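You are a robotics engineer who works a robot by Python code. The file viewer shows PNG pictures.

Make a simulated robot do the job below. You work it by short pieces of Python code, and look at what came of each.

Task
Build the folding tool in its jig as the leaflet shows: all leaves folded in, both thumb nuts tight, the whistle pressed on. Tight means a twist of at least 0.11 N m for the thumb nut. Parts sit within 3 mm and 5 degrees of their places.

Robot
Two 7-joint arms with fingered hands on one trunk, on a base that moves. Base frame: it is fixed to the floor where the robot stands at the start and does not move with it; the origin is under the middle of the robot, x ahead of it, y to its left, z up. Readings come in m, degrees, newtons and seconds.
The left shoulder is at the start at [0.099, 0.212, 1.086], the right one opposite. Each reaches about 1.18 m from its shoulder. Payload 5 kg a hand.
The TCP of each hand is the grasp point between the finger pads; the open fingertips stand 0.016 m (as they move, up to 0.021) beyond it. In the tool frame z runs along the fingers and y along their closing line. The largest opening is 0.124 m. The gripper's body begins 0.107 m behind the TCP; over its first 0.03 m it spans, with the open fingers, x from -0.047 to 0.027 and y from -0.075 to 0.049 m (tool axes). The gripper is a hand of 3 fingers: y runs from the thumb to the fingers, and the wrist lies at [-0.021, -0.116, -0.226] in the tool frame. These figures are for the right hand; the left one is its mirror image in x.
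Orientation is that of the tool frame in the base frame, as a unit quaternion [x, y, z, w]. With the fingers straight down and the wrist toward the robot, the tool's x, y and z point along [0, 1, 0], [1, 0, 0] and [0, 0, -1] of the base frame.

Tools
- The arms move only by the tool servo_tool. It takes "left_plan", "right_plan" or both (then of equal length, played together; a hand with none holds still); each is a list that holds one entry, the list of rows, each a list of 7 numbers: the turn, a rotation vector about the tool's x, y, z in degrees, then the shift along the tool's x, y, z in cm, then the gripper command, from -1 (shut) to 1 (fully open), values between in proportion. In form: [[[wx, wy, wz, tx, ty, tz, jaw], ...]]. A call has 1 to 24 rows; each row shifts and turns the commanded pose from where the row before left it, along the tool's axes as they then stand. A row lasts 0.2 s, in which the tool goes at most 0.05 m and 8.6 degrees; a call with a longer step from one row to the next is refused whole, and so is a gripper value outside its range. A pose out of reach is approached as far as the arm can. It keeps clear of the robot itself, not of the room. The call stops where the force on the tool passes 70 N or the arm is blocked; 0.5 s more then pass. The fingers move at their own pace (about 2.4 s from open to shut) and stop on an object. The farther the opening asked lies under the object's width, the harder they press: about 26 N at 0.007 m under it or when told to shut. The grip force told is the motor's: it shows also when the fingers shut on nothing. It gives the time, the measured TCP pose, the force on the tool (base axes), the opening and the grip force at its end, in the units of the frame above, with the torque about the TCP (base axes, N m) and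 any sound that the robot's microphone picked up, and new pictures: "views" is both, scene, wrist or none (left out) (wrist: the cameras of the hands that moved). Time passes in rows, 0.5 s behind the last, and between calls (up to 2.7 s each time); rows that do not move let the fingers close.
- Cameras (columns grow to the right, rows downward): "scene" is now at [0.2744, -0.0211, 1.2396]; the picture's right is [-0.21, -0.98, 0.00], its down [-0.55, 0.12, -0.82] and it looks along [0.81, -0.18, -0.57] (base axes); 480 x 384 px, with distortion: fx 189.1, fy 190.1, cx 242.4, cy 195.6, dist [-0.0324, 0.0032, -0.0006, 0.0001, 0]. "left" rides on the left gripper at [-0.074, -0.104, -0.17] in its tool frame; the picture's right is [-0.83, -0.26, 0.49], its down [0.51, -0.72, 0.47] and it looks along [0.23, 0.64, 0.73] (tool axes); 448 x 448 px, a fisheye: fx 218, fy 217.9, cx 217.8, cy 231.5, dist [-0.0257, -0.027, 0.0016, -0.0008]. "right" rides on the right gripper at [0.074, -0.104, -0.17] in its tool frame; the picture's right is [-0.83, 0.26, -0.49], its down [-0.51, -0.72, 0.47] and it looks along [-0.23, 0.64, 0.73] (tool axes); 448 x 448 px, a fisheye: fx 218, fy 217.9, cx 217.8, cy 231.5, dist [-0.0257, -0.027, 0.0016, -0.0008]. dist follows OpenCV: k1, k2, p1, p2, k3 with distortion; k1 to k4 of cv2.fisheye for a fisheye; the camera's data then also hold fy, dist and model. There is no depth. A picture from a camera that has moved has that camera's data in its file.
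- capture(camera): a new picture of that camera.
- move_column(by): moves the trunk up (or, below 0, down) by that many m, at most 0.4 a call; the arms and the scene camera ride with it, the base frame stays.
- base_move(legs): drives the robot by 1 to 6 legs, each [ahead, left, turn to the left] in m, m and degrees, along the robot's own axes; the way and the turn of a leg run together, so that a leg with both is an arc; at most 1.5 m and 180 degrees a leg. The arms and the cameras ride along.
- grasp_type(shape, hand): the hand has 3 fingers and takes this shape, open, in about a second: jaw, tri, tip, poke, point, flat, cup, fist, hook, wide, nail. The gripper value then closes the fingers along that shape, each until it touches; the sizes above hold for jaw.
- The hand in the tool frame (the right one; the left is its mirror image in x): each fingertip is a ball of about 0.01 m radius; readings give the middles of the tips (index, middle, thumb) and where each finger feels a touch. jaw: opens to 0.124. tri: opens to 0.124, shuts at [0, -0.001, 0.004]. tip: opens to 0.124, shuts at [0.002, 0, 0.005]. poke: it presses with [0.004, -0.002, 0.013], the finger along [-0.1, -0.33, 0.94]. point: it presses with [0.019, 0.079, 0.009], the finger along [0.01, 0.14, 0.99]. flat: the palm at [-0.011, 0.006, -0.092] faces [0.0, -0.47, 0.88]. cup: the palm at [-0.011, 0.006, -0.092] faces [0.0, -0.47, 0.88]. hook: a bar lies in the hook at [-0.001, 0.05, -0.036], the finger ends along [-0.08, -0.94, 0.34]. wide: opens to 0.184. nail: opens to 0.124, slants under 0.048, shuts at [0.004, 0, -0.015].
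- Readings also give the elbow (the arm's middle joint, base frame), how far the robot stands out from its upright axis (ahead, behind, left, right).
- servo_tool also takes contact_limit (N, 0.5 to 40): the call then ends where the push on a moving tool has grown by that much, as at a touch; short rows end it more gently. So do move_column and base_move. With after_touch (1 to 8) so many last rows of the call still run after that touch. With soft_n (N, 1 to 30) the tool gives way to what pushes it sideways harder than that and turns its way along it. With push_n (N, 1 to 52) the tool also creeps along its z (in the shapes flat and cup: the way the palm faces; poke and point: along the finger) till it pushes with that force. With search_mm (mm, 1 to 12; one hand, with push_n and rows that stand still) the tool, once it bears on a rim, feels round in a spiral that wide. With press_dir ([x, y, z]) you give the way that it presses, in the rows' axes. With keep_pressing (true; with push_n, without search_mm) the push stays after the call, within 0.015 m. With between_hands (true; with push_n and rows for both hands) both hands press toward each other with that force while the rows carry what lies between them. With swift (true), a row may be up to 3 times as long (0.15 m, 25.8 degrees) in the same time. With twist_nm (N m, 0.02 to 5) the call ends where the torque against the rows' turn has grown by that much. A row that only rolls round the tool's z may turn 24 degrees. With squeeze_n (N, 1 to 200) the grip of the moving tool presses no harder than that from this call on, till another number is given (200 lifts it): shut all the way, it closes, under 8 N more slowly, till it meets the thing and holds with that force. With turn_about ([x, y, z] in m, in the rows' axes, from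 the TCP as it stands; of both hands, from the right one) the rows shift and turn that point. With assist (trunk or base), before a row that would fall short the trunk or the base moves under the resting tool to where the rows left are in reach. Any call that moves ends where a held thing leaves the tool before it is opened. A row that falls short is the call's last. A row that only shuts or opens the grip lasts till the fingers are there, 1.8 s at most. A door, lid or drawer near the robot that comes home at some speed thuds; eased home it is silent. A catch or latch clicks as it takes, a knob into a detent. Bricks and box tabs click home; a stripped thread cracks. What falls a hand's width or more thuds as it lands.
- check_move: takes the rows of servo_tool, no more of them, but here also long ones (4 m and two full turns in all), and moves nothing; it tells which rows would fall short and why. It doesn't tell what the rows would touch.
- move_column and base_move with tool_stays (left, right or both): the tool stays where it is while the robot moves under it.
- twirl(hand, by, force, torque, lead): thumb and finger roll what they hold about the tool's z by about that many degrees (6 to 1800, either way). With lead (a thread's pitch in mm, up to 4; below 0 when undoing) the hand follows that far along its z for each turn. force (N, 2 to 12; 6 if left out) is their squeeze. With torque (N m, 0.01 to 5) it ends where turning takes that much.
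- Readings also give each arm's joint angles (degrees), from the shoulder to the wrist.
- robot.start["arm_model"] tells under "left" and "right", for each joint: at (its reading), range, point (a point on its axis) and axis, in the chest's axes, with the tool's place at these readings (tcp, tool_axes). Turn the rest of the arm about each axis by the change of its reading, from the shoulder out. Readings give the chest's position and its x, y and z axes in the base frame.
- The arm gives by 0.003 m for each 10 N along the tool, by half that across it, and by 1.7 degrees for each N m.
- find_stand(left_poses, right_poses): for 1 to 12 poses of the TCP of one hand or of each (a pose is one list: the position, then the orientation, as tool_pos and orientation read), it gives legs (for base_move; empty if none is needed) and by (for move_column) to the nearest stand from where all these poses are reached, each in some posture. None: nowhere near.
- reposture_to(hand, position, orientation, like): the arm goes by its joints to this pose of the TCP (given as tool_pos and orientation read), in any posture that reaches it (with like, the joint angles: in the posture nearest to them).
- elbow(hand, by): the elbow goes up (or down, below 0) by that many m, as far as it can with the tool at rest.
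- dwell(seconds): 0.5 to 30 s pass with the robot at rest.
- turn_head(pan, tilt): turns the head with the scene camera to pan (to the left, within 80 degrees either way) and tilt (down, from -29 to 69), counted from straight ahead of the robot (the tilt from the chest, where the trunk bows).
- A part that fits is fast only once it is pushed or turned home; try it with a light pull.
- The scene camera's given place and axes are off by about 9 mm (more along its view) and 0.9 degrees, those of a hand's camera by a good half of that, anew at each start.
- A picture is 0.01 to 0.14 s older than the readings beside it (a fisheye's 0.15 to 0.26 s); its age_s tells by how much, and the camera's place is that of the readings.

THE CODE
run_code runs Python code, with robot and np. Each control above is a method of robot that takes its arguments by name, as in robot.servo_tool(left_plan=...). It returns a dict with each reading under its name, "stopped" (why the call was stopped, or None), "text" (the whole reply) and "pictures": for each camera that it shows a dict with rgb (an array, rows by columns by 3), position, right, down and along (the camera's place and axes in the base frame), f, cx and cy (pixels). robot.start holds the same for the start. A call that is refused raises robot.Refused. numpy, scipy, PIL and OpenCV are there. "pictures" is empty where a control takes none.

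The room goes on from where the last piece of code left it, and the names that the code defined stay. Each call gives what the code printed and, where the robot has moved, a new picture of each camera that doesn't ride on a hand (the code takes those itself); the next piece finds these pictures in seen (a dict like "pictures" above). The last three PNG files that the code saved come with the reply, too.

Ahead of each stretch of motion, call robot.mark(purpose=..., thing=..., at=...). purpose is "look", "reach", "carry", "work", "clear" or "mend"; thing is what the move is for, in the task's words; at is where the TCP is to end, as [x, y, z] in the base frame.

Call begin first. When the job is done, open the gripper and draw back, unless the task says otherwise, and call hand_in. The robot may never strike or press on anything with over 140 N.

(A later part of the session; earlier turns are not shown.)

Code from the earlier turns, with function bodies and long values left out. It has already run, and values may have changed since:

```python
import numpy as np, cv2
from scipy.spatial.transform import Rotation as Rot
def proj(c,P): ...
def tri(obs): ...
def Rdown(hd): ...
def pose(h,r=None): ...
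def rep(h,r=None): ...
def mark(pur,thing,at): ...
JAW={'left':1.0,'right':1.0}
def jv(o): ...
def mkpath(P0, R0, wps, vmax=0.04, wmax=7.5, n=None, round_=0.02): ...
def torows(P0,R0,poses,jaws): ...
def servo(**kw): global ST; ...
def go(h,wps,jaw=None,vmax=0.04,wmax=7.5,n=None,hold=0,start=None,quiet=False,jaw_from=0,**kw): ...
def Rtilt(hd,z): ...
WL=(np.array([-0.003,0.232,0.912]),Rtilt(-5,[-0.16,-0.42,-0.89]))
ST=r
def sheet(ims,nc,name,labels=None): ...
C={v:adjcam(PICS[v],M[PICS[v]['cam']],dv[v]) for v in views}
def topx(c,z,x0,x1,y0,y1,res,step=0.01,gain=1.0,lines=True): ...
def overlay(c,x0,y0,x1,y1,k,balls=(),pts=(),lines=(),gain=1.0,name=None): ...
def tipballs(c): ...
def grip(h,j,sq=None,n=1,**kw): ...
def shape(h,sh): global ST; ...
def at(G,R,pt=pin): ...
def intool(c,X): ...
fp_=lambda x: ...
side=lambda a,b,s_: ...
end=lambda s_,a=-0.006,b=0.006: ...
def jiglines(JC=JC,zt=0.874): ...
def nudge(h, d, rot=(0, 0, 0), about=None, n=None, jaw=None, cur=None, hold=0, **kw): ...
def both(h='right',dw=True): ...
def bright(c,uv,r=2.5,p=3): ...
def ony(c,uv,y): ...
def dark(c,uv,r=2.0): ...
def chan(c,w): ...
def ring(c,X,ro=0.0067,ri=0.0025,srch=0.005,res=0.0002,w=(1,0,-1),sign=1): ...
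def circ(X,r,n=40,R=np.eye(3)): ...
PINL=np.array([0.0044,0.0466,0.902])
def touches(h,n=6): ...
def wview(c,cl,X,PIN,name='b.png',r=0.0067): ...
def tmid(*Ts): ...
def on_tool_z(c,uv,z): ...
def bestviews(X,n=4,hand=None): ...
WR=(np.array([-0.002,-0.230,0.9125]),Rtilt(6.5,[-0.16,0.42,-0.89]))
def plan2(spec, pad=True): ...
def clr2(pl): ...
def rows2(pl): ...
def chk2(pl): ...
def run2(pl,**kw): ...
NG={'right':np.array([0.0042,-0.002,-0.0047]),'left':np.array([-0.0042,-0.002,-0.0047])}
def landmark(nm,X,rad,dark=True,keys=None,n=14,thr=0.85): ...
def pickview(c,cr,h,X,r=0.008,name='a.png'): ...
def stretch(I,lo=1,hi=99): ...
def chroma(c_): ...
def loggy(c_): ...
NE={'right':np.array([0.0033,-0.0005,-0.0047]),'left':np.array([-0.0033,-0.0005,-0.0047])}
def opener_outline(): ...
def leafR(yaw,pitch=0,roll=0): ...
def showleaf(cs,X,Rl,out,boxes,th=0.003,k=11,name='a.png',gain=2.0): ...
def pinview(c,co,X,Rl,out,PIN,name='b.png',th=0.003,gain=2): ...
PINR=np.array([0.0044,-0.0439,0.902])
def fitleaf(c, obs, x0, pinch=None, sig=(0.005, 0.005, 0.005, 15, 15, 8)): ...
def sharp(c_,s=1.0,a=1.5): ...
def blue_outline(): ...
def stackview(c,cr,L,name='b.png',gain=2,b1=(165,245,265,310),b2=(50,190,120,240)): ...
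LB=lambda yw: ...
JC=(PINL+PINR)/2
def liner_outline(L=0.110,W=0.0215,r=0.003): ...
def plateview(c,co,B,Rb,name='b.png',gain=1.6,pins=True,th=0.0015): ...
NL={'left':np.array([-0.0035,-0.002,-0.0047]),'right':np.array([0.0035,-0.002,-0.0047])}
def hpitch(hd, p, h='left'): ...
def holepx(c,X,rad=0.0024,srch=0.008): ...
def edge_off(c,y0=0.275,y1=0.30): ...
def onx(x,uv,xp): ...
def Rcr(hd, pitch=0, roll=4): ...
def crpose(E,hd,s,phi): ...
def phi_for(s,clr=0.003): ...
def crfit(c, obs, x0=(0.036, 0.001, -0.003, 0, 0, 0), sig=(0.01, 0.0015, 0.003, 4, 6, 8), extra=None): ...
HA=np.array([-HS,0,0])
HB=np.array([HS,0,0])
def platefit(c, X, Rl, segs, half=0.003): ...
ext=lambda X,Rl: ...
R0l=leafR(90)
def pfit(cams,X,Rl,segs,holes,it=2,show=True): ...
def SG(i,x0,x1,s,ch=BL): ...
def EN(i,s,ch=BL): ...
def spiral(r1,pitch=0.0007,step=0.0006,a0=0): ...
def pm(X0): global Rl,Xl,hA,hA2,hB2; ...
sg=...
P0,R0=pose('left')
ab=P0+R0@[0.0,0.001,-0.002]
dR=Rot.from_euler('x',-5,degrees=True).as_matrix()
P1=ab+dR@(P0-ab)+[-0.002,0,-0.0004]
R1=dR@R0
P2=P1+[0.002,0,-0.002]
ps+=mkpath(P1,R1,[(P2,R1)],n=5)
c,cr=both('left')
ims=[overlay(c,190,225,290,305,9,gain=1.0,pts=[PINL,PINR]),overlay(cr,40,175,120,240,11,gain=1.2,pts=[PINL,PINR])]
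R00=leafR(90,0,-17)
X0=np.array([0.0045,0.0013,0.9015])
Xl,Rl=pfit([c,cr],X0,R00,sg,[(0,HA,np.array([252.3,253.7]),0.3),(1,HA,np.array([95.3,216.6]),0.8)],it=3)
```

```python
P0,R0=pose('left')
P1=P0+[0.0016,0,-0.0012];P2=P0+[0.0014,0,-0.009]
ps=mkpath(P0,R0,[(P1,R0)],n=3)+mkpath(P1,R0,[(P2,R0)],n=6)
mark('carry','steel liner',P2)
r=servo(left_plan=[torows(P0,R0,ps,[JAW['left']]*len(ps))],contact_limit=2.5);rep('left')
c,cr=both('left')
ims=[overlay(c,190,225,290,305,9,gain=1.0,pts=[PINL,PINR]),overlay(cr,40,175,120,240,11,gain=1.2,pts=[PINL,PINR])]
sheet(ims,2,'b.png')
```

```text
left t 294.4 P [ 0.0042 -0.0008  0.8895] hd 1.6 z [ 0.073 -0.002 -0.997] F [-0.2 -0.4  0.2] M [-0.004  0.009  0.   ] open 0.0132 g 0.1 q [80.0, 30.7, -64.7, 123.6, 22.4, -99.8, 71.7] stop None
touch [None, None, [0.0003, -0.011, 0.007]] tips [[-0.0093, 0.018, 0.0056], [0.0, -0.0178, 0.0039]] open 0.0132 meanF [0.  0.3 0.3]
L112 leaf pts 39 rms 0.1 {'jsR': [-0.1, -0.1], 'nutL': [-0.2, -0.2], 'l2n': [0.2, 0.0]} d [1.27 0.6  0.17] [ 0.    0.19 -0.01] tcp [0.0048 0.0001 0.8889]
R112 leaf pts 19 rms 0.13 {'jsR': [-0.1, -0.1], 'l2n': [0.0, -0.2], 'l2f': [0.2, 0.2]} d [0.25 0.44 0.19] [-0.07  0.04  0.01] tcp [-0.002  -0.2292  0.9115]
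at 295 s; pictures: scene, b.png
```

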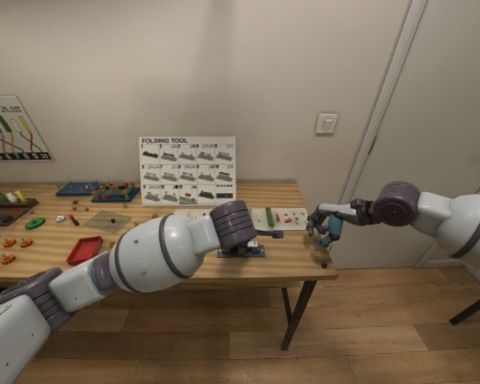

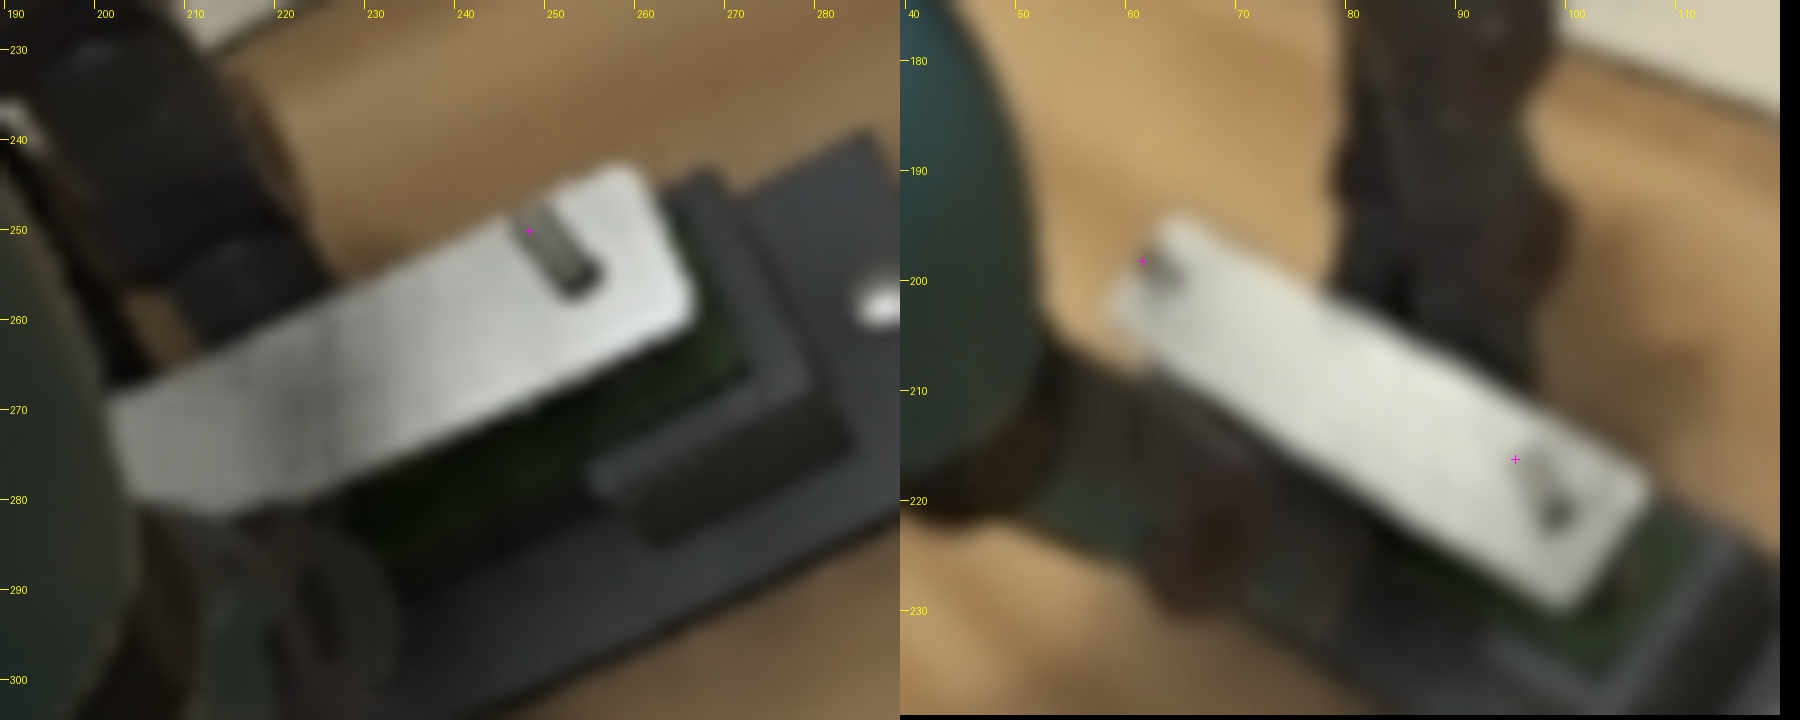

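```python
mark('clear','steel liner',pose('left')[0])
P0,R0=pose('left')
JAW['left']=jv(0.032)
r=servo(left_plan=[torows(P0,R0,[(P0+[0,0,0.001],R0),(P0+[0,0,0.002],R0)],[JAW['left']]*2)]);rep('left')
c,cr=both('left')
ims=[overlay(c,190,225,290,305,9,gain=1.2,pts=[PINL,PINR]),overlay(cr,45,180,125,245,11,gain=1.2,pts=[PINL,PINR])]
sheet(ims,2,'b.png')
```

```text
left t 295.7 P [0.0048 0.0004 0.8903] hd 1.6 z [ 0.073 -0.002 -0.997] F [-1.  -0.6 -0.3] M [-0.009 -0.004  0.03 ] open 0.0298 g 0.1 q [80.1, 30.7, -64.6, 123.7, 22.6, -100.0, 71.7] stop None
touch None tips [[-0.0095, 0.0252, 0.0054], [-0.0002, -0.0256, 0.0042]] open 0.0303 meanF [ 0.1 -0.1  0.3]
L113 leaf pts 40 rms 0.21 {'jsR': [-0.2, -0.0], 'nutL': [-0.3, -0.2], 'l2n': [0.4, 0.0]} d [1.11 0.54 0.35] [ 0.    0.17 -0.02] tcp [0.0048 0.0001 0.8909]
R113 leaf pts 19 rms 0.12 {'jsR': [-0.1, -0.1], 'l2n': [0.0, -0.1], 'l2f': [0.2, 0.2]} d [0.22 0.43 0.17] [-0.07  0.04  0.01] tcp [-0.002  -0.2292  0.9115]
at 296 s; pictures: scene, b.png
```

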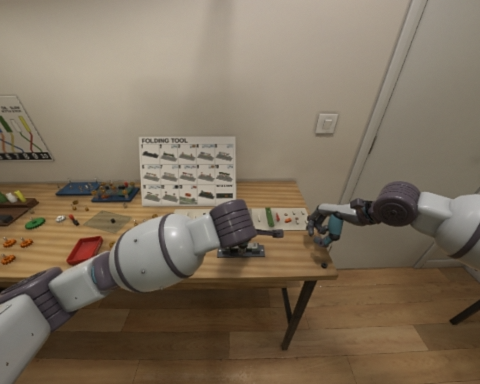

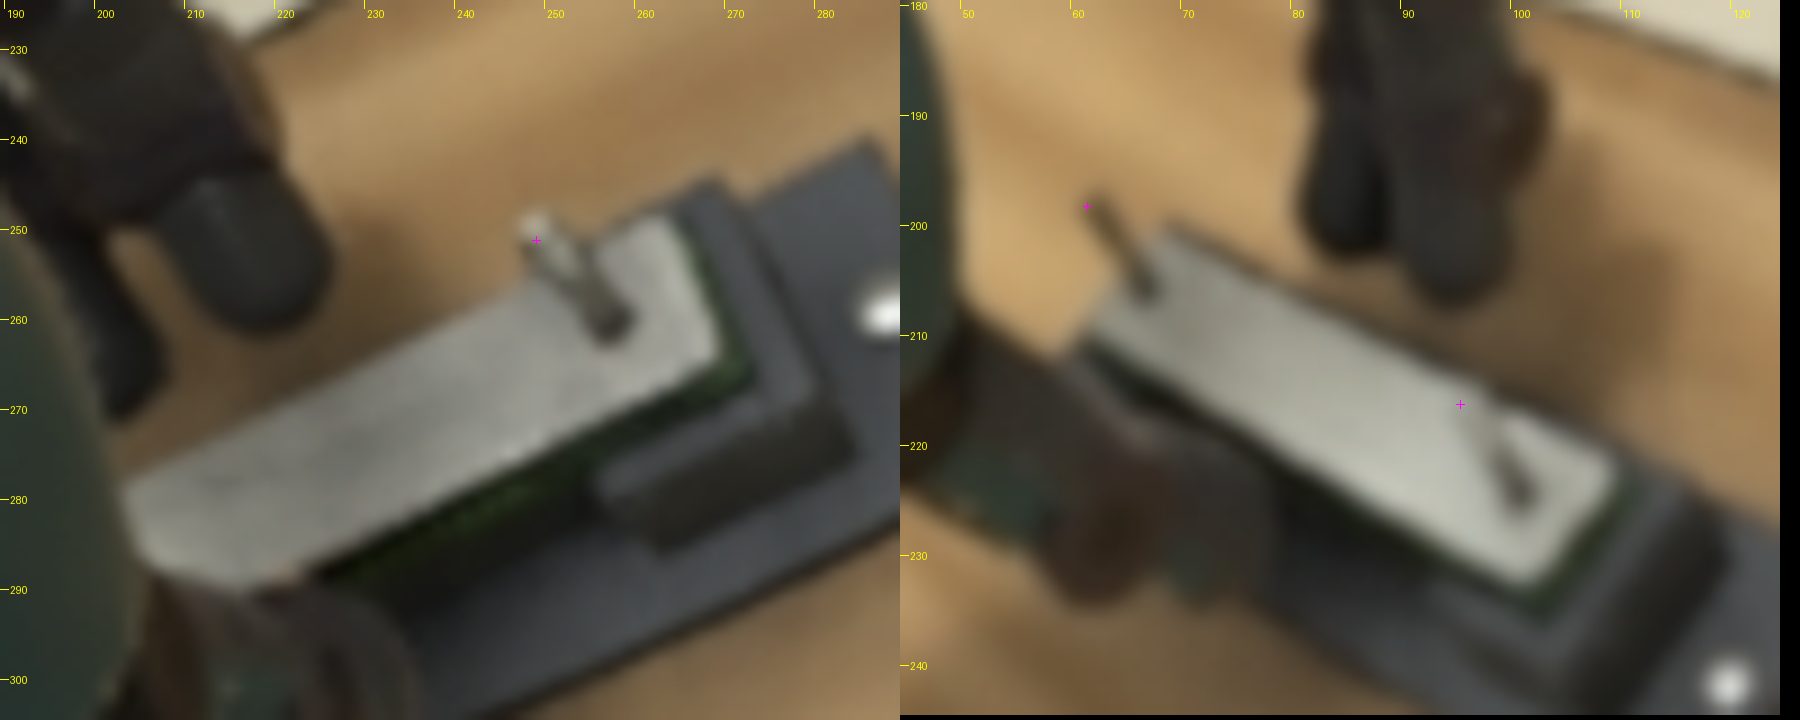

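```python
X0=np.array([0.0048,0.0013,0.882])
sg=[SG(0,-0.036,-0.022,-1),SG(0,-0.022,-0.002,-1),SG(0,-0.050,-0.036,1),SG(0,-0.036,-0.015,1),EN(0,-1),
      SG(1,-0.050,-0.034,-1,None),SG(1,-0.02,0.0,-1,None),SG(1,0.015,0.04,-1,None),SG(1,-0.050,-0.03,1,None),SG(1,-0.025,-0.005,1,None),SG(1,0.015,0.045,1,None),EN(1,-1,None)]
Xl,Rl=pfit([c,cr],X0,R0l,sg,[],it=3)
print(tri([(c,(248.9,249.9)),(cr,(96.0,215.4))]))
sheet([overlay(c,238,240,268,270,20,gain=1.3,lines=[circ(PINR,0.002),circ(PINR-[0,0,0.02],0.002)]),overlay(cr,85,205,115,235,20,gain=1.2,lines=[circ(PINR,0.002),circ(PINR-[0,0,0.02],0.002)]),overlay(cr,50,188,80,218,20,gain=1.3,lines=[circ(PINL,0.002),circ(PINL-[0,0,0.02],0.002)])],3,'a.png')
ims=[topx(C[k],0.8578,0.11,0.20,0.24,0.30,0.00015,gain=1.0) for k in['L82','L83','L84']]
sheet(ims,3,'b.png')
```

```text
X [  5.    0.8 881.4] ypr [90.2 -0.4  1.3] grow [-0.02  0.01] sd [0.7  0.45 1.53] [3.  1.9 0.9] res [-0.3  0.3  0.   0.   0.   0.3  0.3 -0.9 -0.4 -0.1  0.5 -0.1]
hole-pin [  0.76  -0.45 -20.96]
hole-pin [  0.46  -0.75 -20.31]
(array([ 0.0055, -0.0442,  0.9025]), [array([-0.1, -0. ]), array([-0.,  0.])])
at 296 s; pictures: a.png, b.png
```

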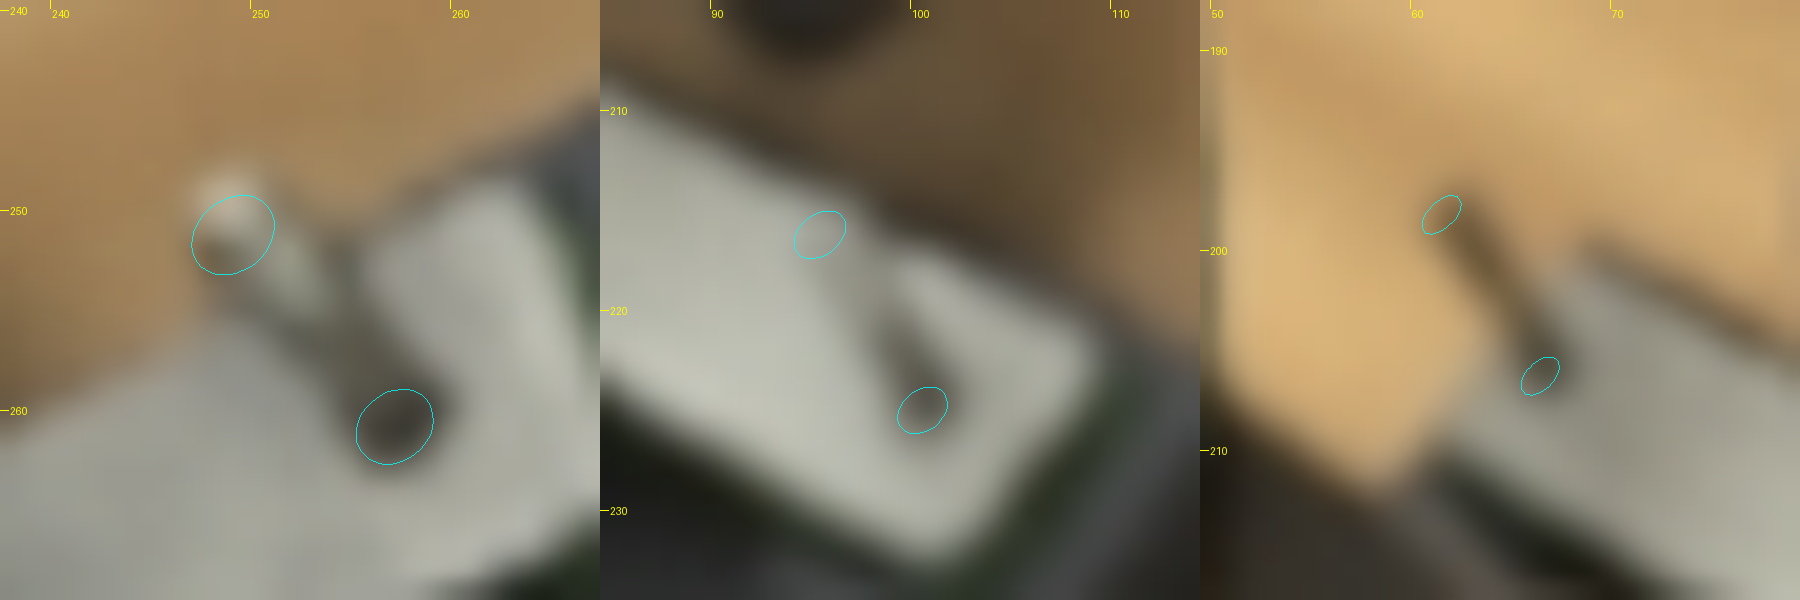

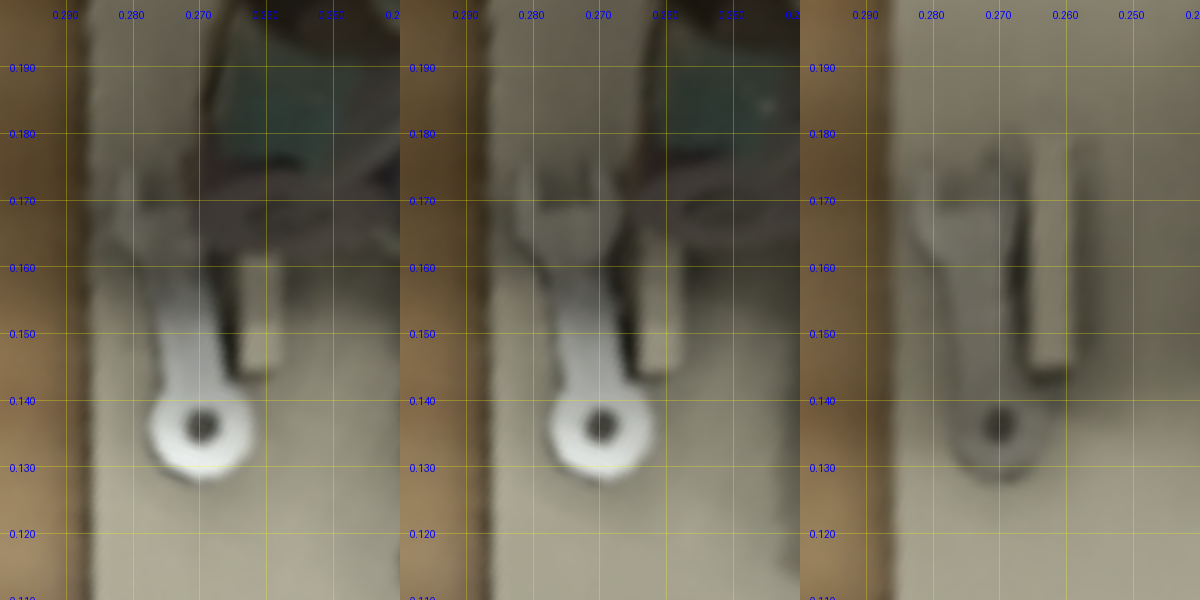

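```python
PINR=np.array([0.0053,-0.0443,0.9025]);PINL=np.array([0.0053,0.0461,0.9025])
print(NE,NG,NL,JC)
ims=[topx(C[k],0.852,-0.06,0.30,0.14,0.42,0.0005,step=0.02) for k in['L84','L106']]
sheet(ims,2,'a.png')
```

```text
{'right': array([ 0.0033, -0.0005, -0.0047]), 'left': array([-0.0033, -0.0005, -0.0047])} {'right': array([ 0.0042, -0.002 , -0.0047]), 'left': array([-0.0042, -0.002 , -0.0047])} {'left': array([-0.0035, -0.002 , -0.0047]), 'right': array([ 0.0035, -0.002 , -0.0047])} [0.0044 0.0014 0.902 ]
at 296 s; pictures: a.png
```

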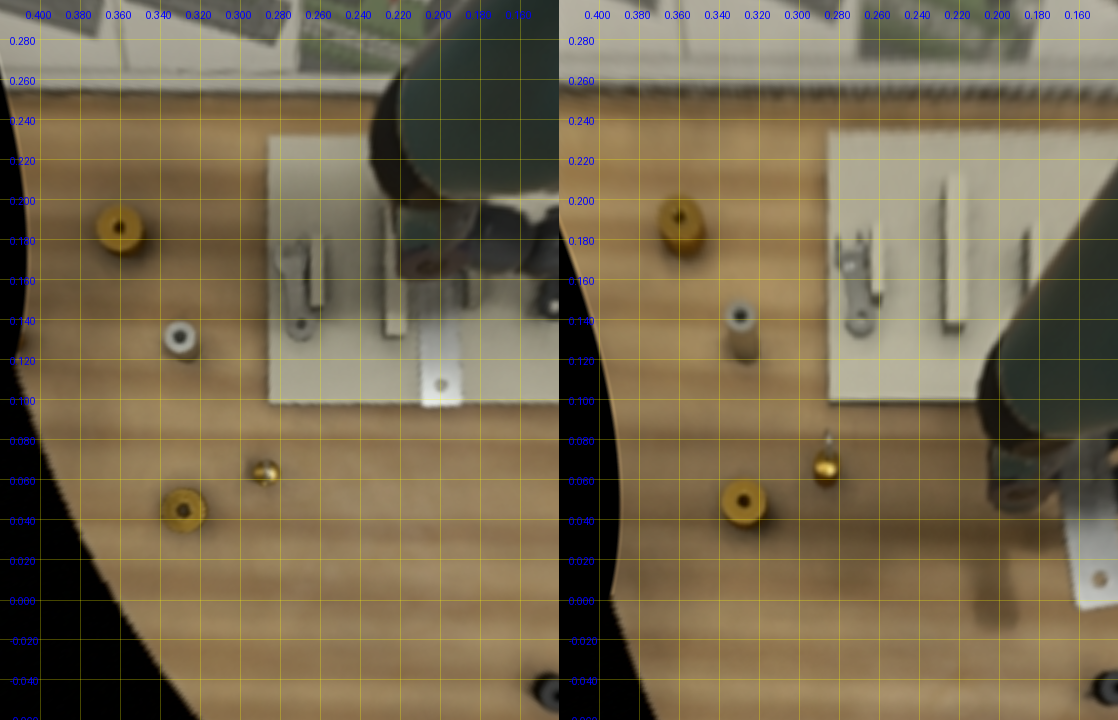

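```python
Hs=np.array([0.136,0.2697]);Pr=np.array([0.1755,0.2812]);u_=(Pr-Hs)/np.linalg.norm(Pr-Hs)
G=np.r_[(Hs-0.008*u_+Pr)/2,0.8548];hdS=np.degrees(np.arctan2(u_[1],u_[0]));print(G,hdS)
Rs=Rdown(hdS-1);Pg,_=at(G,Rs,NE['left'])
P0,R0=pose('left')
w1=[(P0+[0,0,0.034],R0),(np.array([0.03,0.06,0.935]),Rdown(4)),(np.array([0.105,0.235,0.92]),Rdown(12))]
w2=[(Pg+[-0.003,-0.002,0.03],Rs),(Pg+[-0.001,0,0.012],Rs)]
pl=plan2({'left':dict(wps=w1+w2+[(Pg,Rs)])});chk2(pl)
mark('reach','spanner leaf',Pg)
go('left',w1,vmax=0.04)
shape('left','nail')
go('left',w2,jaw=jv(0.047),vmax=0.02,n=8)
c,cr=both('left')
u=proj(c,G).astype(int)
sheet([overlay(c,u[0]-50,u[1]-55,u[0]+50,u[1]+55,8,gain=1.3,pts=[np.r_[Hs,0.8578],np.r_[Pr,0.8578]],balls=tipballs(c)[::2]),topx(c,0.8578,0.10,0.21,0.23,0.32,0.000125,gain=1.2)],2,'a.png')
print('pinch centre',c['tcp']+c['Rt']@NE['left'],'G',G)
```

```text
[0.1519 0.2743 0.8548] 16.23235066115623
rows 12 arm-arm 0.106 at 1 leaflet L/R [0.035 9.   ] end q {'left': [96.0, 54.0, -79.0, 104.0, 41.0, -72.0, 71.0], 'right': [78.0, 70.0, -58.0, 120.0, 73.0, -53.0, 49.0]}
every row is in reach
left t 298.6 P [0.1058 0.232  0.9206] hd 11.9 z [-0.003 -0.001 -1.   ] F [ 0.4 -0.4  0. ] M [ 0.022 -0.002  0.   ] open 0.0303 g 0.0 q [80.1, 48.7, -51.4, 113.5, 37.1, -89.2, 61.0] stop None
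   err mm [ 0.8 -3.   0.6] deg [-0.05  0.16 -0.07] rows 10
nail 0.1206 [[-0.0016, 0.0698, 0.0047], [0.0129, -0.0045, -0.0527], [0.0007, -0.0723, 0.0015]]
left t 301.6 P [0.1483 0.2796 0.8645] hd 15.2 z [-0.001  0.003 -1.   ] F [-0.   0.1  0.9] M [ 0.004 -0.009  0.01 ] open 0.0486 g 0.0 q [77.7, 48.9, -52.1, 104.6, 34.5, -81.5, 59.4] stop None
   err mm [-2.2  2.   2.4] deg [ 0.15  0.05 -0.06] rows 8
touch None tips [[-0.0029, 0.0329, -0.015], [-0.0032, -0.0345, -0.0156]] open 0.0478 meanF [ 0.  -0.7  0.2]
L114 leaf pts 77 rms 0.07 {} d [ 0.11  0.53 -0.  ] [-0.04  0.03  0.04] tcp [0.1489 0.2804 0.8645]
R114 leaf pts 18 rms 0.12 {'jsR': [-0.1, -0.0], 'l2n': [0.1, -0.3], 'l2f': [0.3, 0.2]} d [0.32 0.45 0.26] [-0.08  0.03  0.02] tcp [-0.0019 -0.2292  0.9116]
pinch centre [0.1493 0.2771 0.8692] G [0.1519 0.2743 0.8548]
at 302 s; pictures: scene, a.png
```

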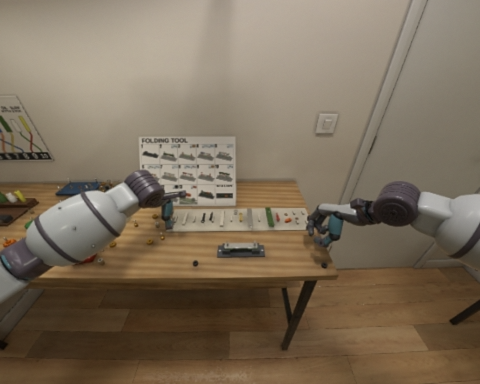

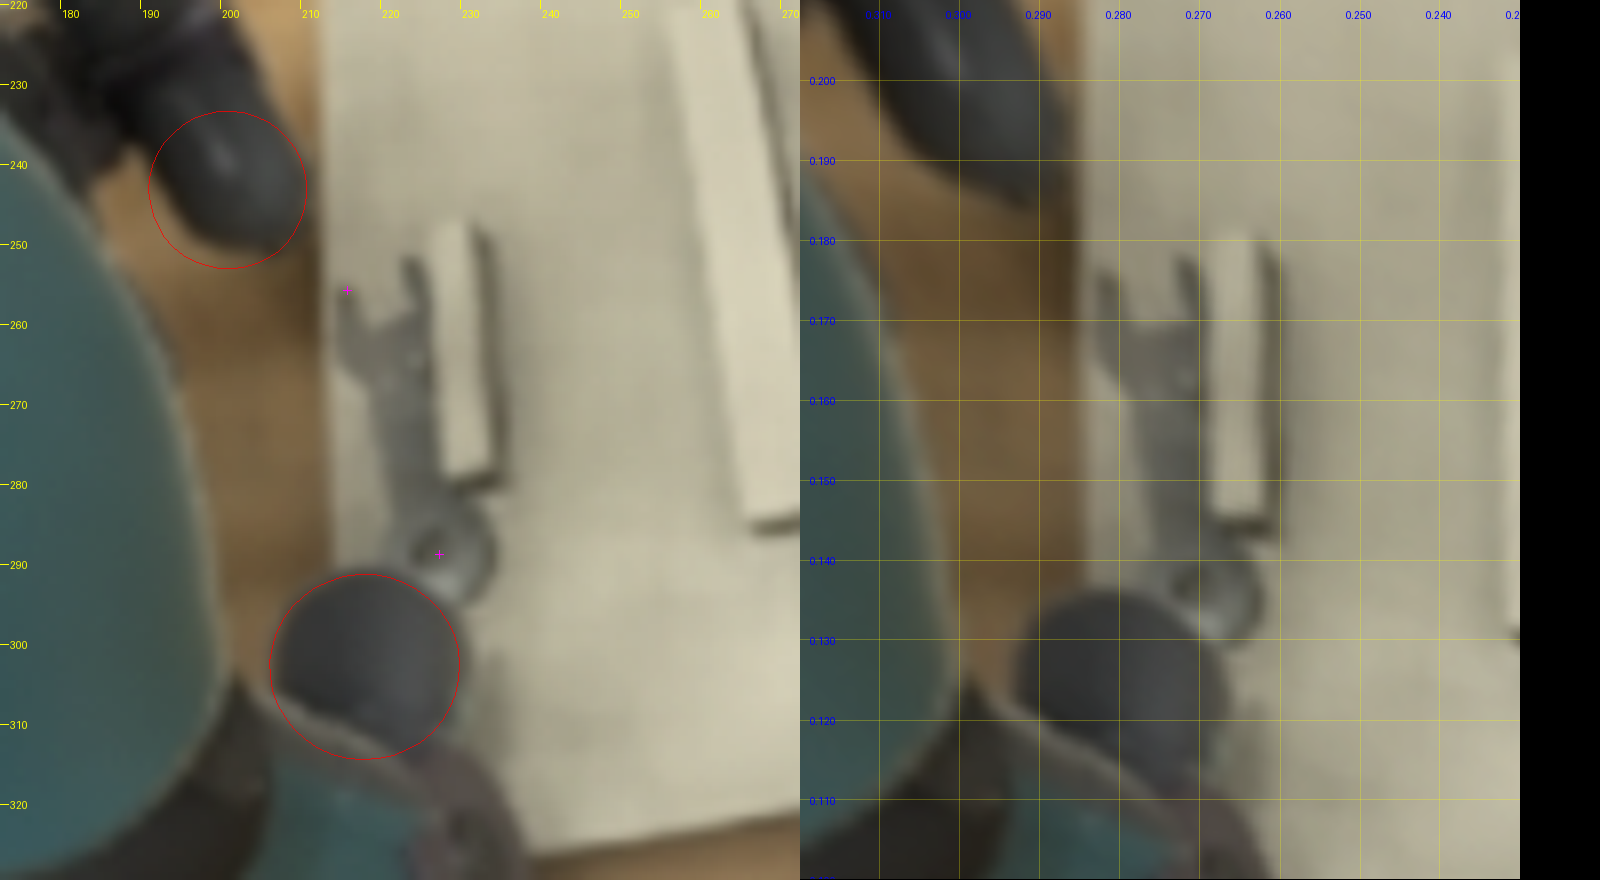

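```python
G=np.array([0.1523,0.2746,0.8548]);d=G-(c['tcp']+c['Rt']@NE['left']);print(d)
P0,R0=pose('left')
r=go('left',[(P0+[d[0],d[1],-0.007],R0),(P0+d+[0,0,0.002],R0)],n=5,contact_limit=2.5)
r=grip('left',JAW['left'],n=4,push_n=3)
c,cr=both('left',dw=False)
u=proj(c,G).astype(int)
sheet([overlay(c,u[0]-50,u[1]-55,u[0]+50,u[1]+55,8,gain=1.5,balls=tipballs(c)[::2])],1,'a.png')
pc=c['tcp']+c['Rt']@NE['left'];print('pinch centre',pc,'G',G,(c['Rt'].T@(G-pc)*1000).round(1))
```

```text
[ 0.003  -0.0025 -0.0144]
left t 303.4 P [0.1516 0.2769 0.8519] hd 15.2 z [-0.003 -0.001 -1.   ] F [-0.4  0.1  0.1] M [0.   0.   0.02] open 0.0478 g 0.2 q [77.0, 48.3, -52.4, 103.8, 33.6, -80.6, 59.6] stop None
   err mm [ 0.3 -0.1 -0.2] deg [-0.05  0.15  0.  ] rows 5
left t 304.4 P [0.1522 0.2788 0.8502] hd 15.2 z [ 0.003  0.001 -1.   ] F [ 0.4 -0.1  2.7] M [ 0.003 -0.063  0.01 ] open 0.048 g 0.1 q [76.9, 48.2, -52.4, 103.7, 33.3, -80.4, 59.6] stop None
   tips [[-0.0029, 0.0329, -0.015], [0.0132, -0.0043, -0.0582], [-0.0032, -0.0345, -0.0156]] ['left_touch: [[-0.008, 0.029, -0.0055], -, -]']
touch [[-0.008, 0.029, -0.0055], None, None] tips [[-0.0029, 0.0329, -0.015], [-0.0032, -0.0345, -0.0156]] open 0.048 meanF [0.1 0.  1.8]
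L115 leaf pts 72 rms 0.08 {} d [ 0.09 -0.68  0.44] [-0.   -0.03  0.02] tcp [0.1522 0.2779 0.8509]
R115 leaf pts 19 rms 0.13 {'jsR': [-0.1, -0.1], 'l2n': [-0.1, -0.2], 'l2f': [0.3, 0.3]} d [0.26 0.54 0.24] [-0.06  0.03  0.01] tcp [-0.0021 -0.2291  0.9116]
pinch centre [0.1525 0.2745 0.8556] G [0.1523 0.2746 0.8548] [ 0.1 -0.2  0.8]
at 304 s; pictures: scene, a.png
```

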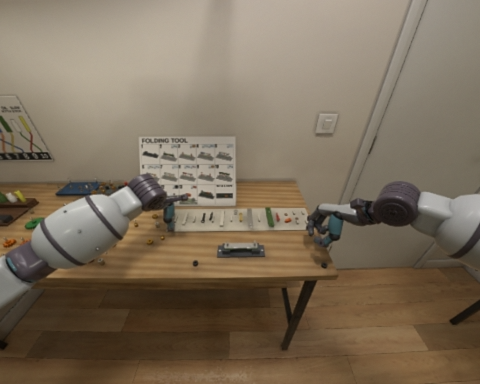

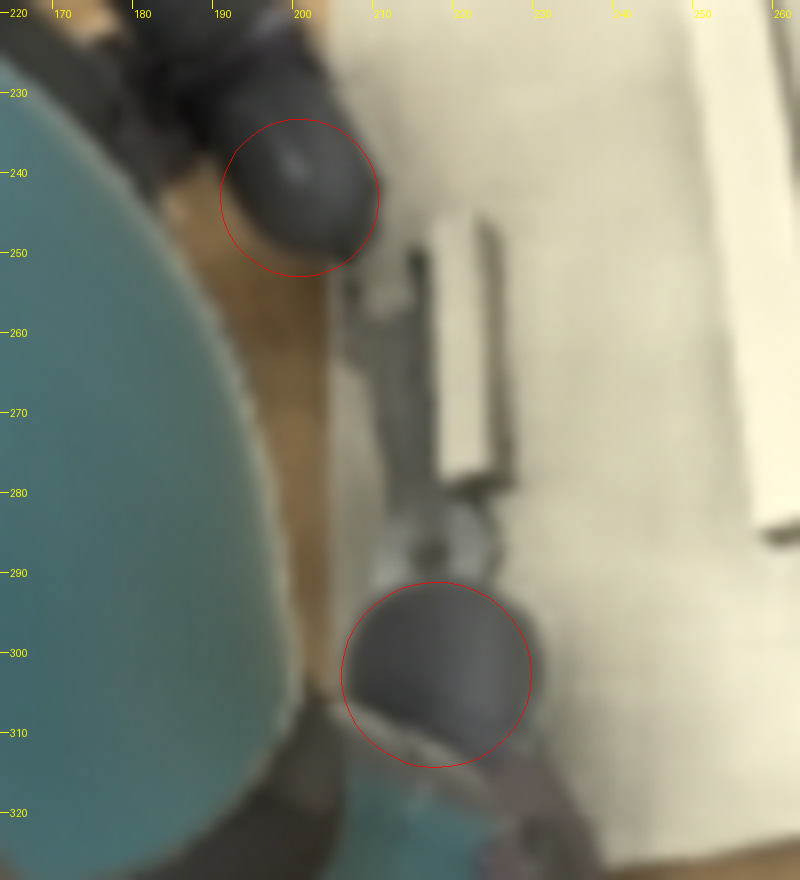

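```python
r=grip('left',-1,5,push_n=3)
if 0.038<r['left_opening']<0.0445:
    P0,R0=pose('left')
    Gt=np.array([0.013,0.195,0.8497]);Rt_=Rdown(8);Pt,_=at(Gt,Rt_,NE['left'])
    mark('carry','spanner leaf',Pt)
    r=go('left',[(P0+[-0.002,0,0.014],R0),(P0+[-0.04,-0.025,0.015],R0),(Pt+[0.01,0.005,0.014],Rt_),(Pt+[0,0,0.004],Rt_)],vmax=0.02)
    print(ST.get('left_touch'))
c,cr=both('left',dw=False)
sheet([overlay(c,165,220,265,330,8,gain=1.5,balls=tipballs(c)[::2])],1,'a.png')
pc=c['tcp']+c['Rt']@NE['left'];print('pinch centre',pc)
```

```text
left t 305.5 P [0.1523 0.2788 0.8506] hd 15.2 z [ 0.002 -0.001 -1.   ] F [ 0.7 -0.1  3.3] M [ 0.033 -0.03  -0.01 ] open 0.0405 g 5.1 q [76.9, 48.2, -52.4, 103.7, 33.4, -80.4, 59.6] stop None
   tips [[-0.0039, 0.0298, -0.0149], [0.0127, -0.0054, -0.0615], [-0.0028, -0.0318, -0.0158]] ['left_touch: [[-0.0033, 0.0251, -0.006], -, [-0.0012, -0.0232, -0.0067]]']
left t 308.2 P [0.0118 0.1947 0.8485] hd 8.1 z [-0.005  0.003 -1.   ] F [-1.5  0.4 -1.2] M [-0.004  0.009  0.02 ] open 0.0401 g 4.8 q [70.9, 51.5, -54.7, 124.8, 30.3, -87.7, 67.0] stop None
   err mm [-1.3 -3.7 -0.5] deg [0.17 0.3  0.1 ] rows 11
[[-0.0004, 0.0242, -0.0055], None, [-0.0018, -0.0239, -0.0059]]
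touch [[-0.0004, 0.0242, -0.0055], None, [-0.0018, -0.0239, -0.0059]] tips [[-0.0043, 0.0292, -0.0142], [-0.0028, -0.0318, -0.0158]] open 0.0401 meanF None
L116 leaf pts 85 rms 0.06 {'jsL': [-0.9, -0.3], 'nutL': [0.1, 0.3], 'l2n': [-0.0, -0.1]} d [0.73 1.7  1.3 ] [ 0.02 -0.04  0.04] tcp [0.0126 0.1969 0.8503]
R116 leaf pts 19 rms 0.12 {'jsR': [-0.2, -0.1], 'l2n': [0.2, -0.1], 'l2f': [0.2, 0.2]} d [0.35 0.36 0.15] [-0.09  0.04  0.02] tcp [-0.0019 -0.2293  0.9115]
pinch centre [0.0126 0.1936 0.855 ]
at 308 s; pictures: scene, a.png
```

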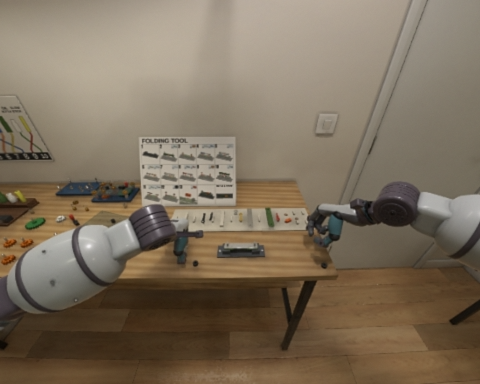

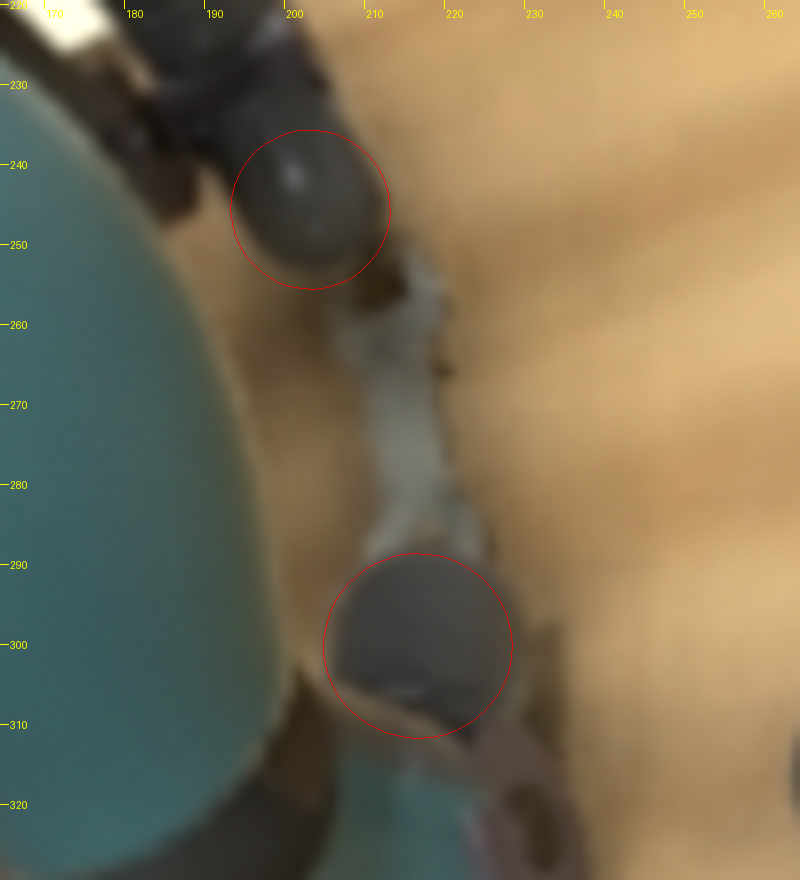

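```python
r=nudge('left',[0,0,-0.005],n=3,contact_limit=2.0)
mark('clear','spanner leaf',pose('left')[0])
r=grip('left',jv(0.047))
c,cr=both('left',dw=False)
topx(c,0.8527,-0.03,0.06,0.16,0.23,0.000125,gain=1.5).save('a.png')
print(WL,WR)
```

```text
left t 309.5 P [0.0118 0.1957 0.8465] hd 8.1 z [-0.005  0.003 -1.   ] F [-0.3 -0.3  0. ] M [0.006 0.013 0.04 ] open 0.0401 g 5.3 q [70.6, 51.5, -54.7, 124.6, 30.0, -87.4, 67.0] stop stopped in row 3 (left hand): the force on the tool changed by as much as was asked; the commanded pose now lies on the row's line, as far along as the tool got
left t 310.6 P [0.0117 0.1957 0.8465] hd 8.1 z [-0.005  0.003 -1.   ] F [-1.1  0.   0.3] M [-0.006 -0.013 -0.01 ] open 0.0483 g 0.1 q [70.6, 51.5, -54.7, 124.6, 30.0, -87.5, 67.0] stop None
   tips [[-0.0024, 0.0337, -0.0157], [0.0127, -0.0027, -0.0674], [-0.0037, -0.0349, -0.0166]] ['left_touch: [[-0.0078, 0.0283, -0.0036], -, -]']
touch [[-0.0078, 0.0283, -0.0036], None, None] tips [[-0.0024, 0.0337, -0.0157], [-0.0037, -0.0349, -0.0166]] open 0.0483 meanF [-0.2 -0.3  0.8]
L117 leaf pts 84 rms 0.08 {'jsL': [-0.8, -0.3], 'l2n': [0.2, -0.1]} d [ 0.88  0.53 -0.18] [0.01 0.04 0.01] tcp [0.0129 0.1967 0.8466]
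R117 leaf pts 19 rms 0.13 {'jsR': [-0.1, -0.0], 'l2n': [-0.1, -0.3], 'l2f': [0.2, 0.3]} d [0.22 0.51 0.22] [-0.07  0.05  0.01] tcp [-0.002  -0.2291  0.9116]
(array([-0.003,  0.232,  0.912]), array([[ 0.0504,  0.9858, -0.1605],
       [ 0.8997, -0.1146, -0.4212],
       [-0.4336, -0.1231, -0.8926]])) (array([-0.002 , -0.23  ,  0.9125]), array([[-0.0762,  0.9841, -0.1605],
       [ 0.8964,  0.1381,  0.4212],
       [ 0.4367, -0.1118, -0.8926]]))
at 311 s; pictures: scene, a.png
```

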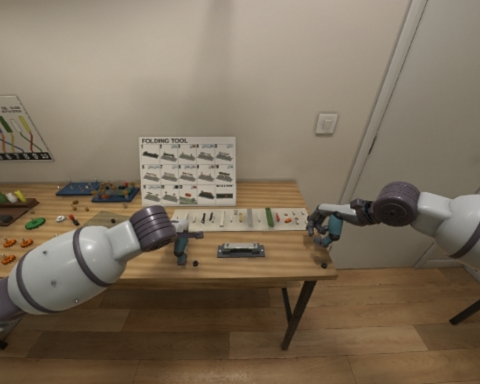

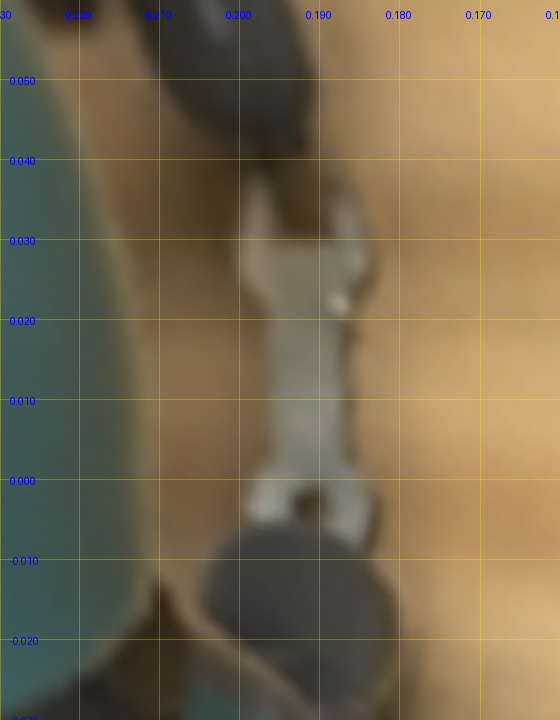

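```python
G=np.array([0.0125,0.1916,0.8497]);Rs=Rdown(91);Pg,_=at(G,Rs,NL['right'])
Pl,Rl_=pose('left');Pr_,Rr_=pose('right')
WL2=(np.array([-0.01,0.385,0.925]),WL[1])
pl=plan2({'left':dict(wps=[(Pl+[0,0,0.02],Rl_),(np.array([0.0,0.25,0.915]),Rtilt(2,[-0.05,-0.15,-0.98])),WL2],jaw=jv(0.013),jaw_from=4),
          'right':dict(wps=[(np.array([0.0,-0.1,0.94]),Rtilt(35,[-0.08,0.22,-0.95])),(np.array([0.012,0.13,0.925]),Rdown(85)),(Pg+[0,0,0.035],Rs),(Pg+[0,0,0.011],Rs)],delay=1,jaw=jv(0.013))})
chk2(pl)
```

```text
rows 17 arm-arm 0.092 at 15 leaflet L/R [0.161 0.18 ] end q {'left': [49.0, 77.0, -24.0, 112.0, 89.0, -55.0, 27.0], 'right': [95.0, 18.0, -77.0, 92.0, 82.0, -62.0, -24.0]}
every row is in reach
at 311 s; pictures: scene
```

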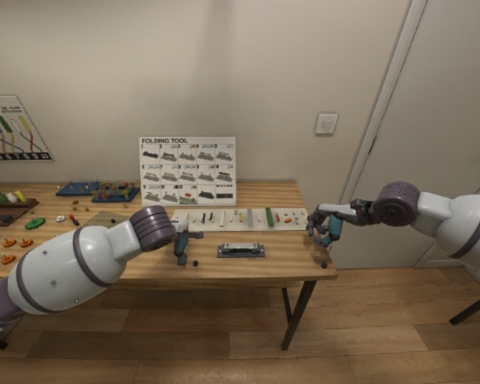

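```python
mark('reach','spanner leaf',Pg)
run2(pl)
c,cl=both('right')
topx(c,0.8527,-0.03,0.06,0.16,0.23,0.000125,gain=1.3).save('a.png')
print('NL',c['tcp']+c['Rt']@NL['right'])
```

```text
left t 314.5 P [-0.009   0.3873  0.925 ] hd -6.4 z [-0.155 -0.423 -0.893] F [0.8 1.2 0.1] M [-0.011 -0.026 -0.01 ] open 0.0132 g 0.2 q [59.7, 81.0, -37.8, 111.4, 91.9, -50.1, 26.2] stop None
   err mm [1.  2.3 0. ]
right t 314.5 P [0.0137 0.1947 0.8555] hd 91.2 z [ 0.  0. -1.] F [-0.6  0.1  1.2] M [ 0.037 -0.039  0.03 ] open 0.0126 g 0.0 q [97.6, 18.3, -80.4, 92.0, 84.4, -58.8, -23.4] stop None
   err mm [-2.3  1.  -0.5]
touch None tips [[0.0049, 0.0174, -0.0134], [0.0023, -0.0176, -0.016]] open 0.0126 meanF [-0.1 -0.1 -0.2]
R118 leaf pts 5 rms 0.19 {'jsL': [0.4, -0.3], 'nutL': [-0.4, 0.1]} d [ 0.81  0.43 -0.42] [-0.1  -0.06  0.09] tcp [0.0152 0.1947 0.8552]
L118 leaf pts 94 rms 0.11 {'jsL': [-0.4, 0.1], 'nutL': [0.1, -0.2]} d [ 0.38 -0.49  0.49] [-0.05 -0.05  0.03] tcp [-0.0089  0.3868  0.9248]
NL [0.0117 0.1926 0.8599]
at 315 s; pictures: scene, a.png
```

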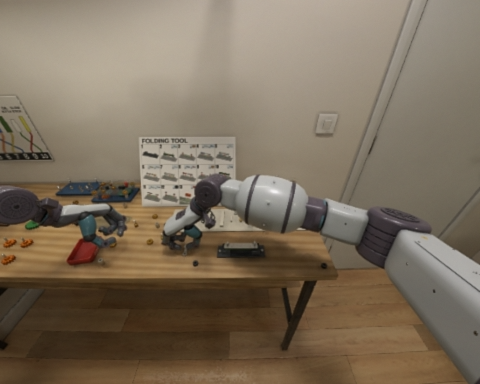

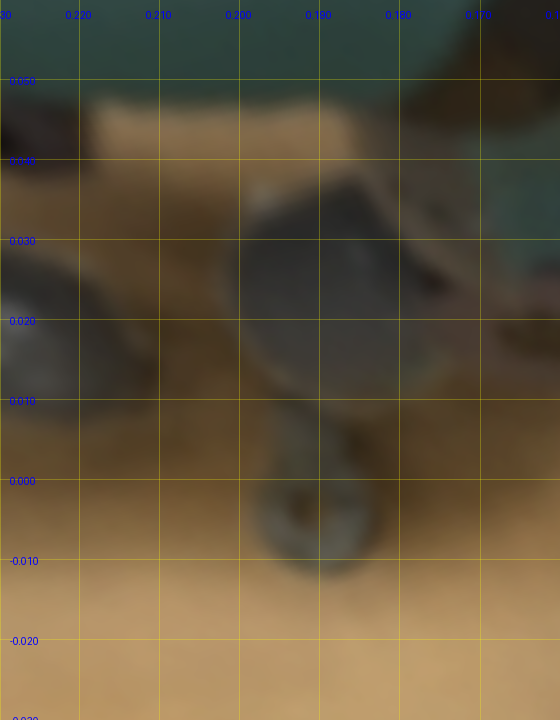

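```python
P0,R0=pose('right')
r=go('right',[(P0+[0.0001,-0.0016,-0.0082],R0)],n=4,contact_limit=2.5)
r=grip('right',JAW['right'],n=4,push_n=3)
print('z',pose('right')[0])
if pose('right')[0][2]<0.8468:
    r=grip('right',-1,5,push_n=3)
c,cl=both('right',dw=False)
topx(c,0.8527,-0.03,0.06,0.16,0.23,0.000125,gain=1.6).save('a.png')
```

```text
right t 316.2 P [0.0139 0.1927 0.8474] hd 91.2 z [ 0.  0. -1.] F [0.3 0.8 0. ] M [ 0.    0.   -0.04] open 0.0126 g 0.0 q [96.9, 18.5, -80.5, 91.9, 84.0, -58.4, -23.9] stop None
   err mm [ 0.2 -0.1  0. ] deg [0. 0. 0.] rows 4
right t 317.1 P [0.0139 0.1934 0.8451] hd 91.2 z [ 0.002  0.002 -1.   ] F [1.2 0.9 3.2] M [0.054 0.054 0.01 ] open 0.0129 g 0.0 q [96.8, 18.5, -80.5, 91.7, 83.9, -58.2, -24.0] stop None
   tips [[0.0047, 0.015, -0.0154], [-0.0113, -0.0037, -0.057], [0.0023, -0.0176, -0.016]] ['right_touch: [[0.0101, 0.01, -0.0052], -, -]']
z [0.0139 0.1934 0.8451]
right t 317.8 P [0.0137 0.193  0.8463] hd 91.2 z [ 0.002  0.002 -1.   ] F [0.1 1.4 5. ] M [ 0.041  0.059 -0.02 ] open 0.0034 g 3.9 q [96.8, 18.5, -80.5, 91.8, 84.0, -58.3, -23.9] stop None
   tips [[0.0062, 0.0109, -0.0136], [-0.0113, -0.0037, -0.057], [0.0023, -0.0126, -0.0164]] ['right_touch: [[0.0055, 0.0048, -0.0042], -, [-0.0034, -0.0046, -0.0061]]']
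touch [[0.0055, 0.0048, -0.0042], None, [-0.0034, -0.0046, -0.0061]] tips [[0.0062, 0.0109, -0.0136], [0.0023, -0.0126, -0.0164]] open 0.0034 meanF None
R119 leaf pts 5 rms 0.23 {'jsL': [0.2, -0.2], 'nutL': [-0.3, 0.1]} d [ 0.65 -0.19 -0.63] [-0.   -0.01 -0.01] tcp [0.015  0.1931 0.8445]
L119 leaf pts 94 rms 0.11 {'jsL': [-0.4, -0.0], 'nutL': [0.1, -0.2]} d [ 0.36 -0.39  0.37] [-0.04 -0.03  0.05] tcp [-0.0092  0.387   0.9249]
at 318 s; pictures: scene, a.png
```

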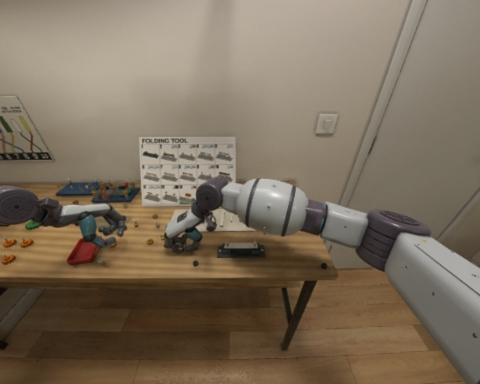

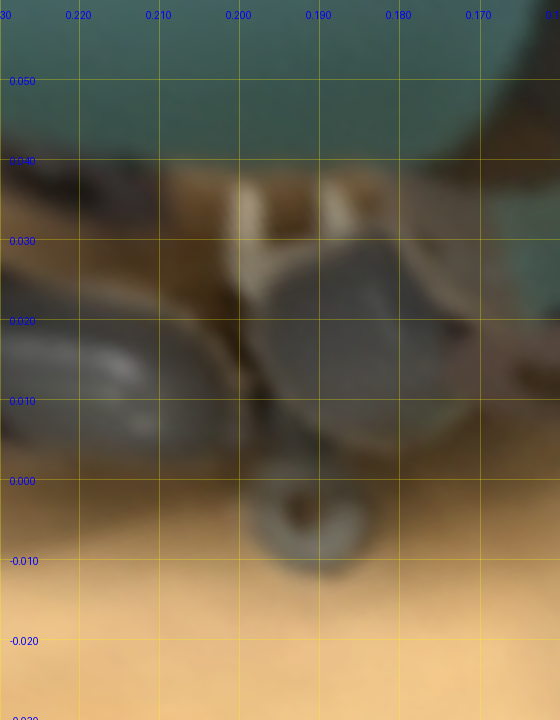

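```python
Pr_,Rr_=pose('right')
hin=np.array([0.0187,-0.002,-0.0062]);Rh=Rdown(-2.6);Ph=PINL+[0,0,0.0062]-Rh@hin
pl=plan2({'right':dict(wps=[(Pr_+[0,0,0.02],Rr_),(np.array([0.012,0.14,0.912]),Rdown(60)),(np.array([0.007,0.04,0.916]),Rdown(4)),(Ph,Rh)],vmax=0.022),
          'left':dict(wps=[WL],delay=10,vmax=0.03)})
chk2(pl)
```

```text
rows 18 arm-arm 0.078 at 17 leaflet L/R [0.189 0.181] end q {'left': [79.0, 70.0, -59.0, 120.0, 72.0, -53.0, 51.0], 'right': [116.0, 31.0, -100.0, 120.0, 45.0, -85.0, 97.0]}
every row is in reach
at 318 s; pictures: scene
```

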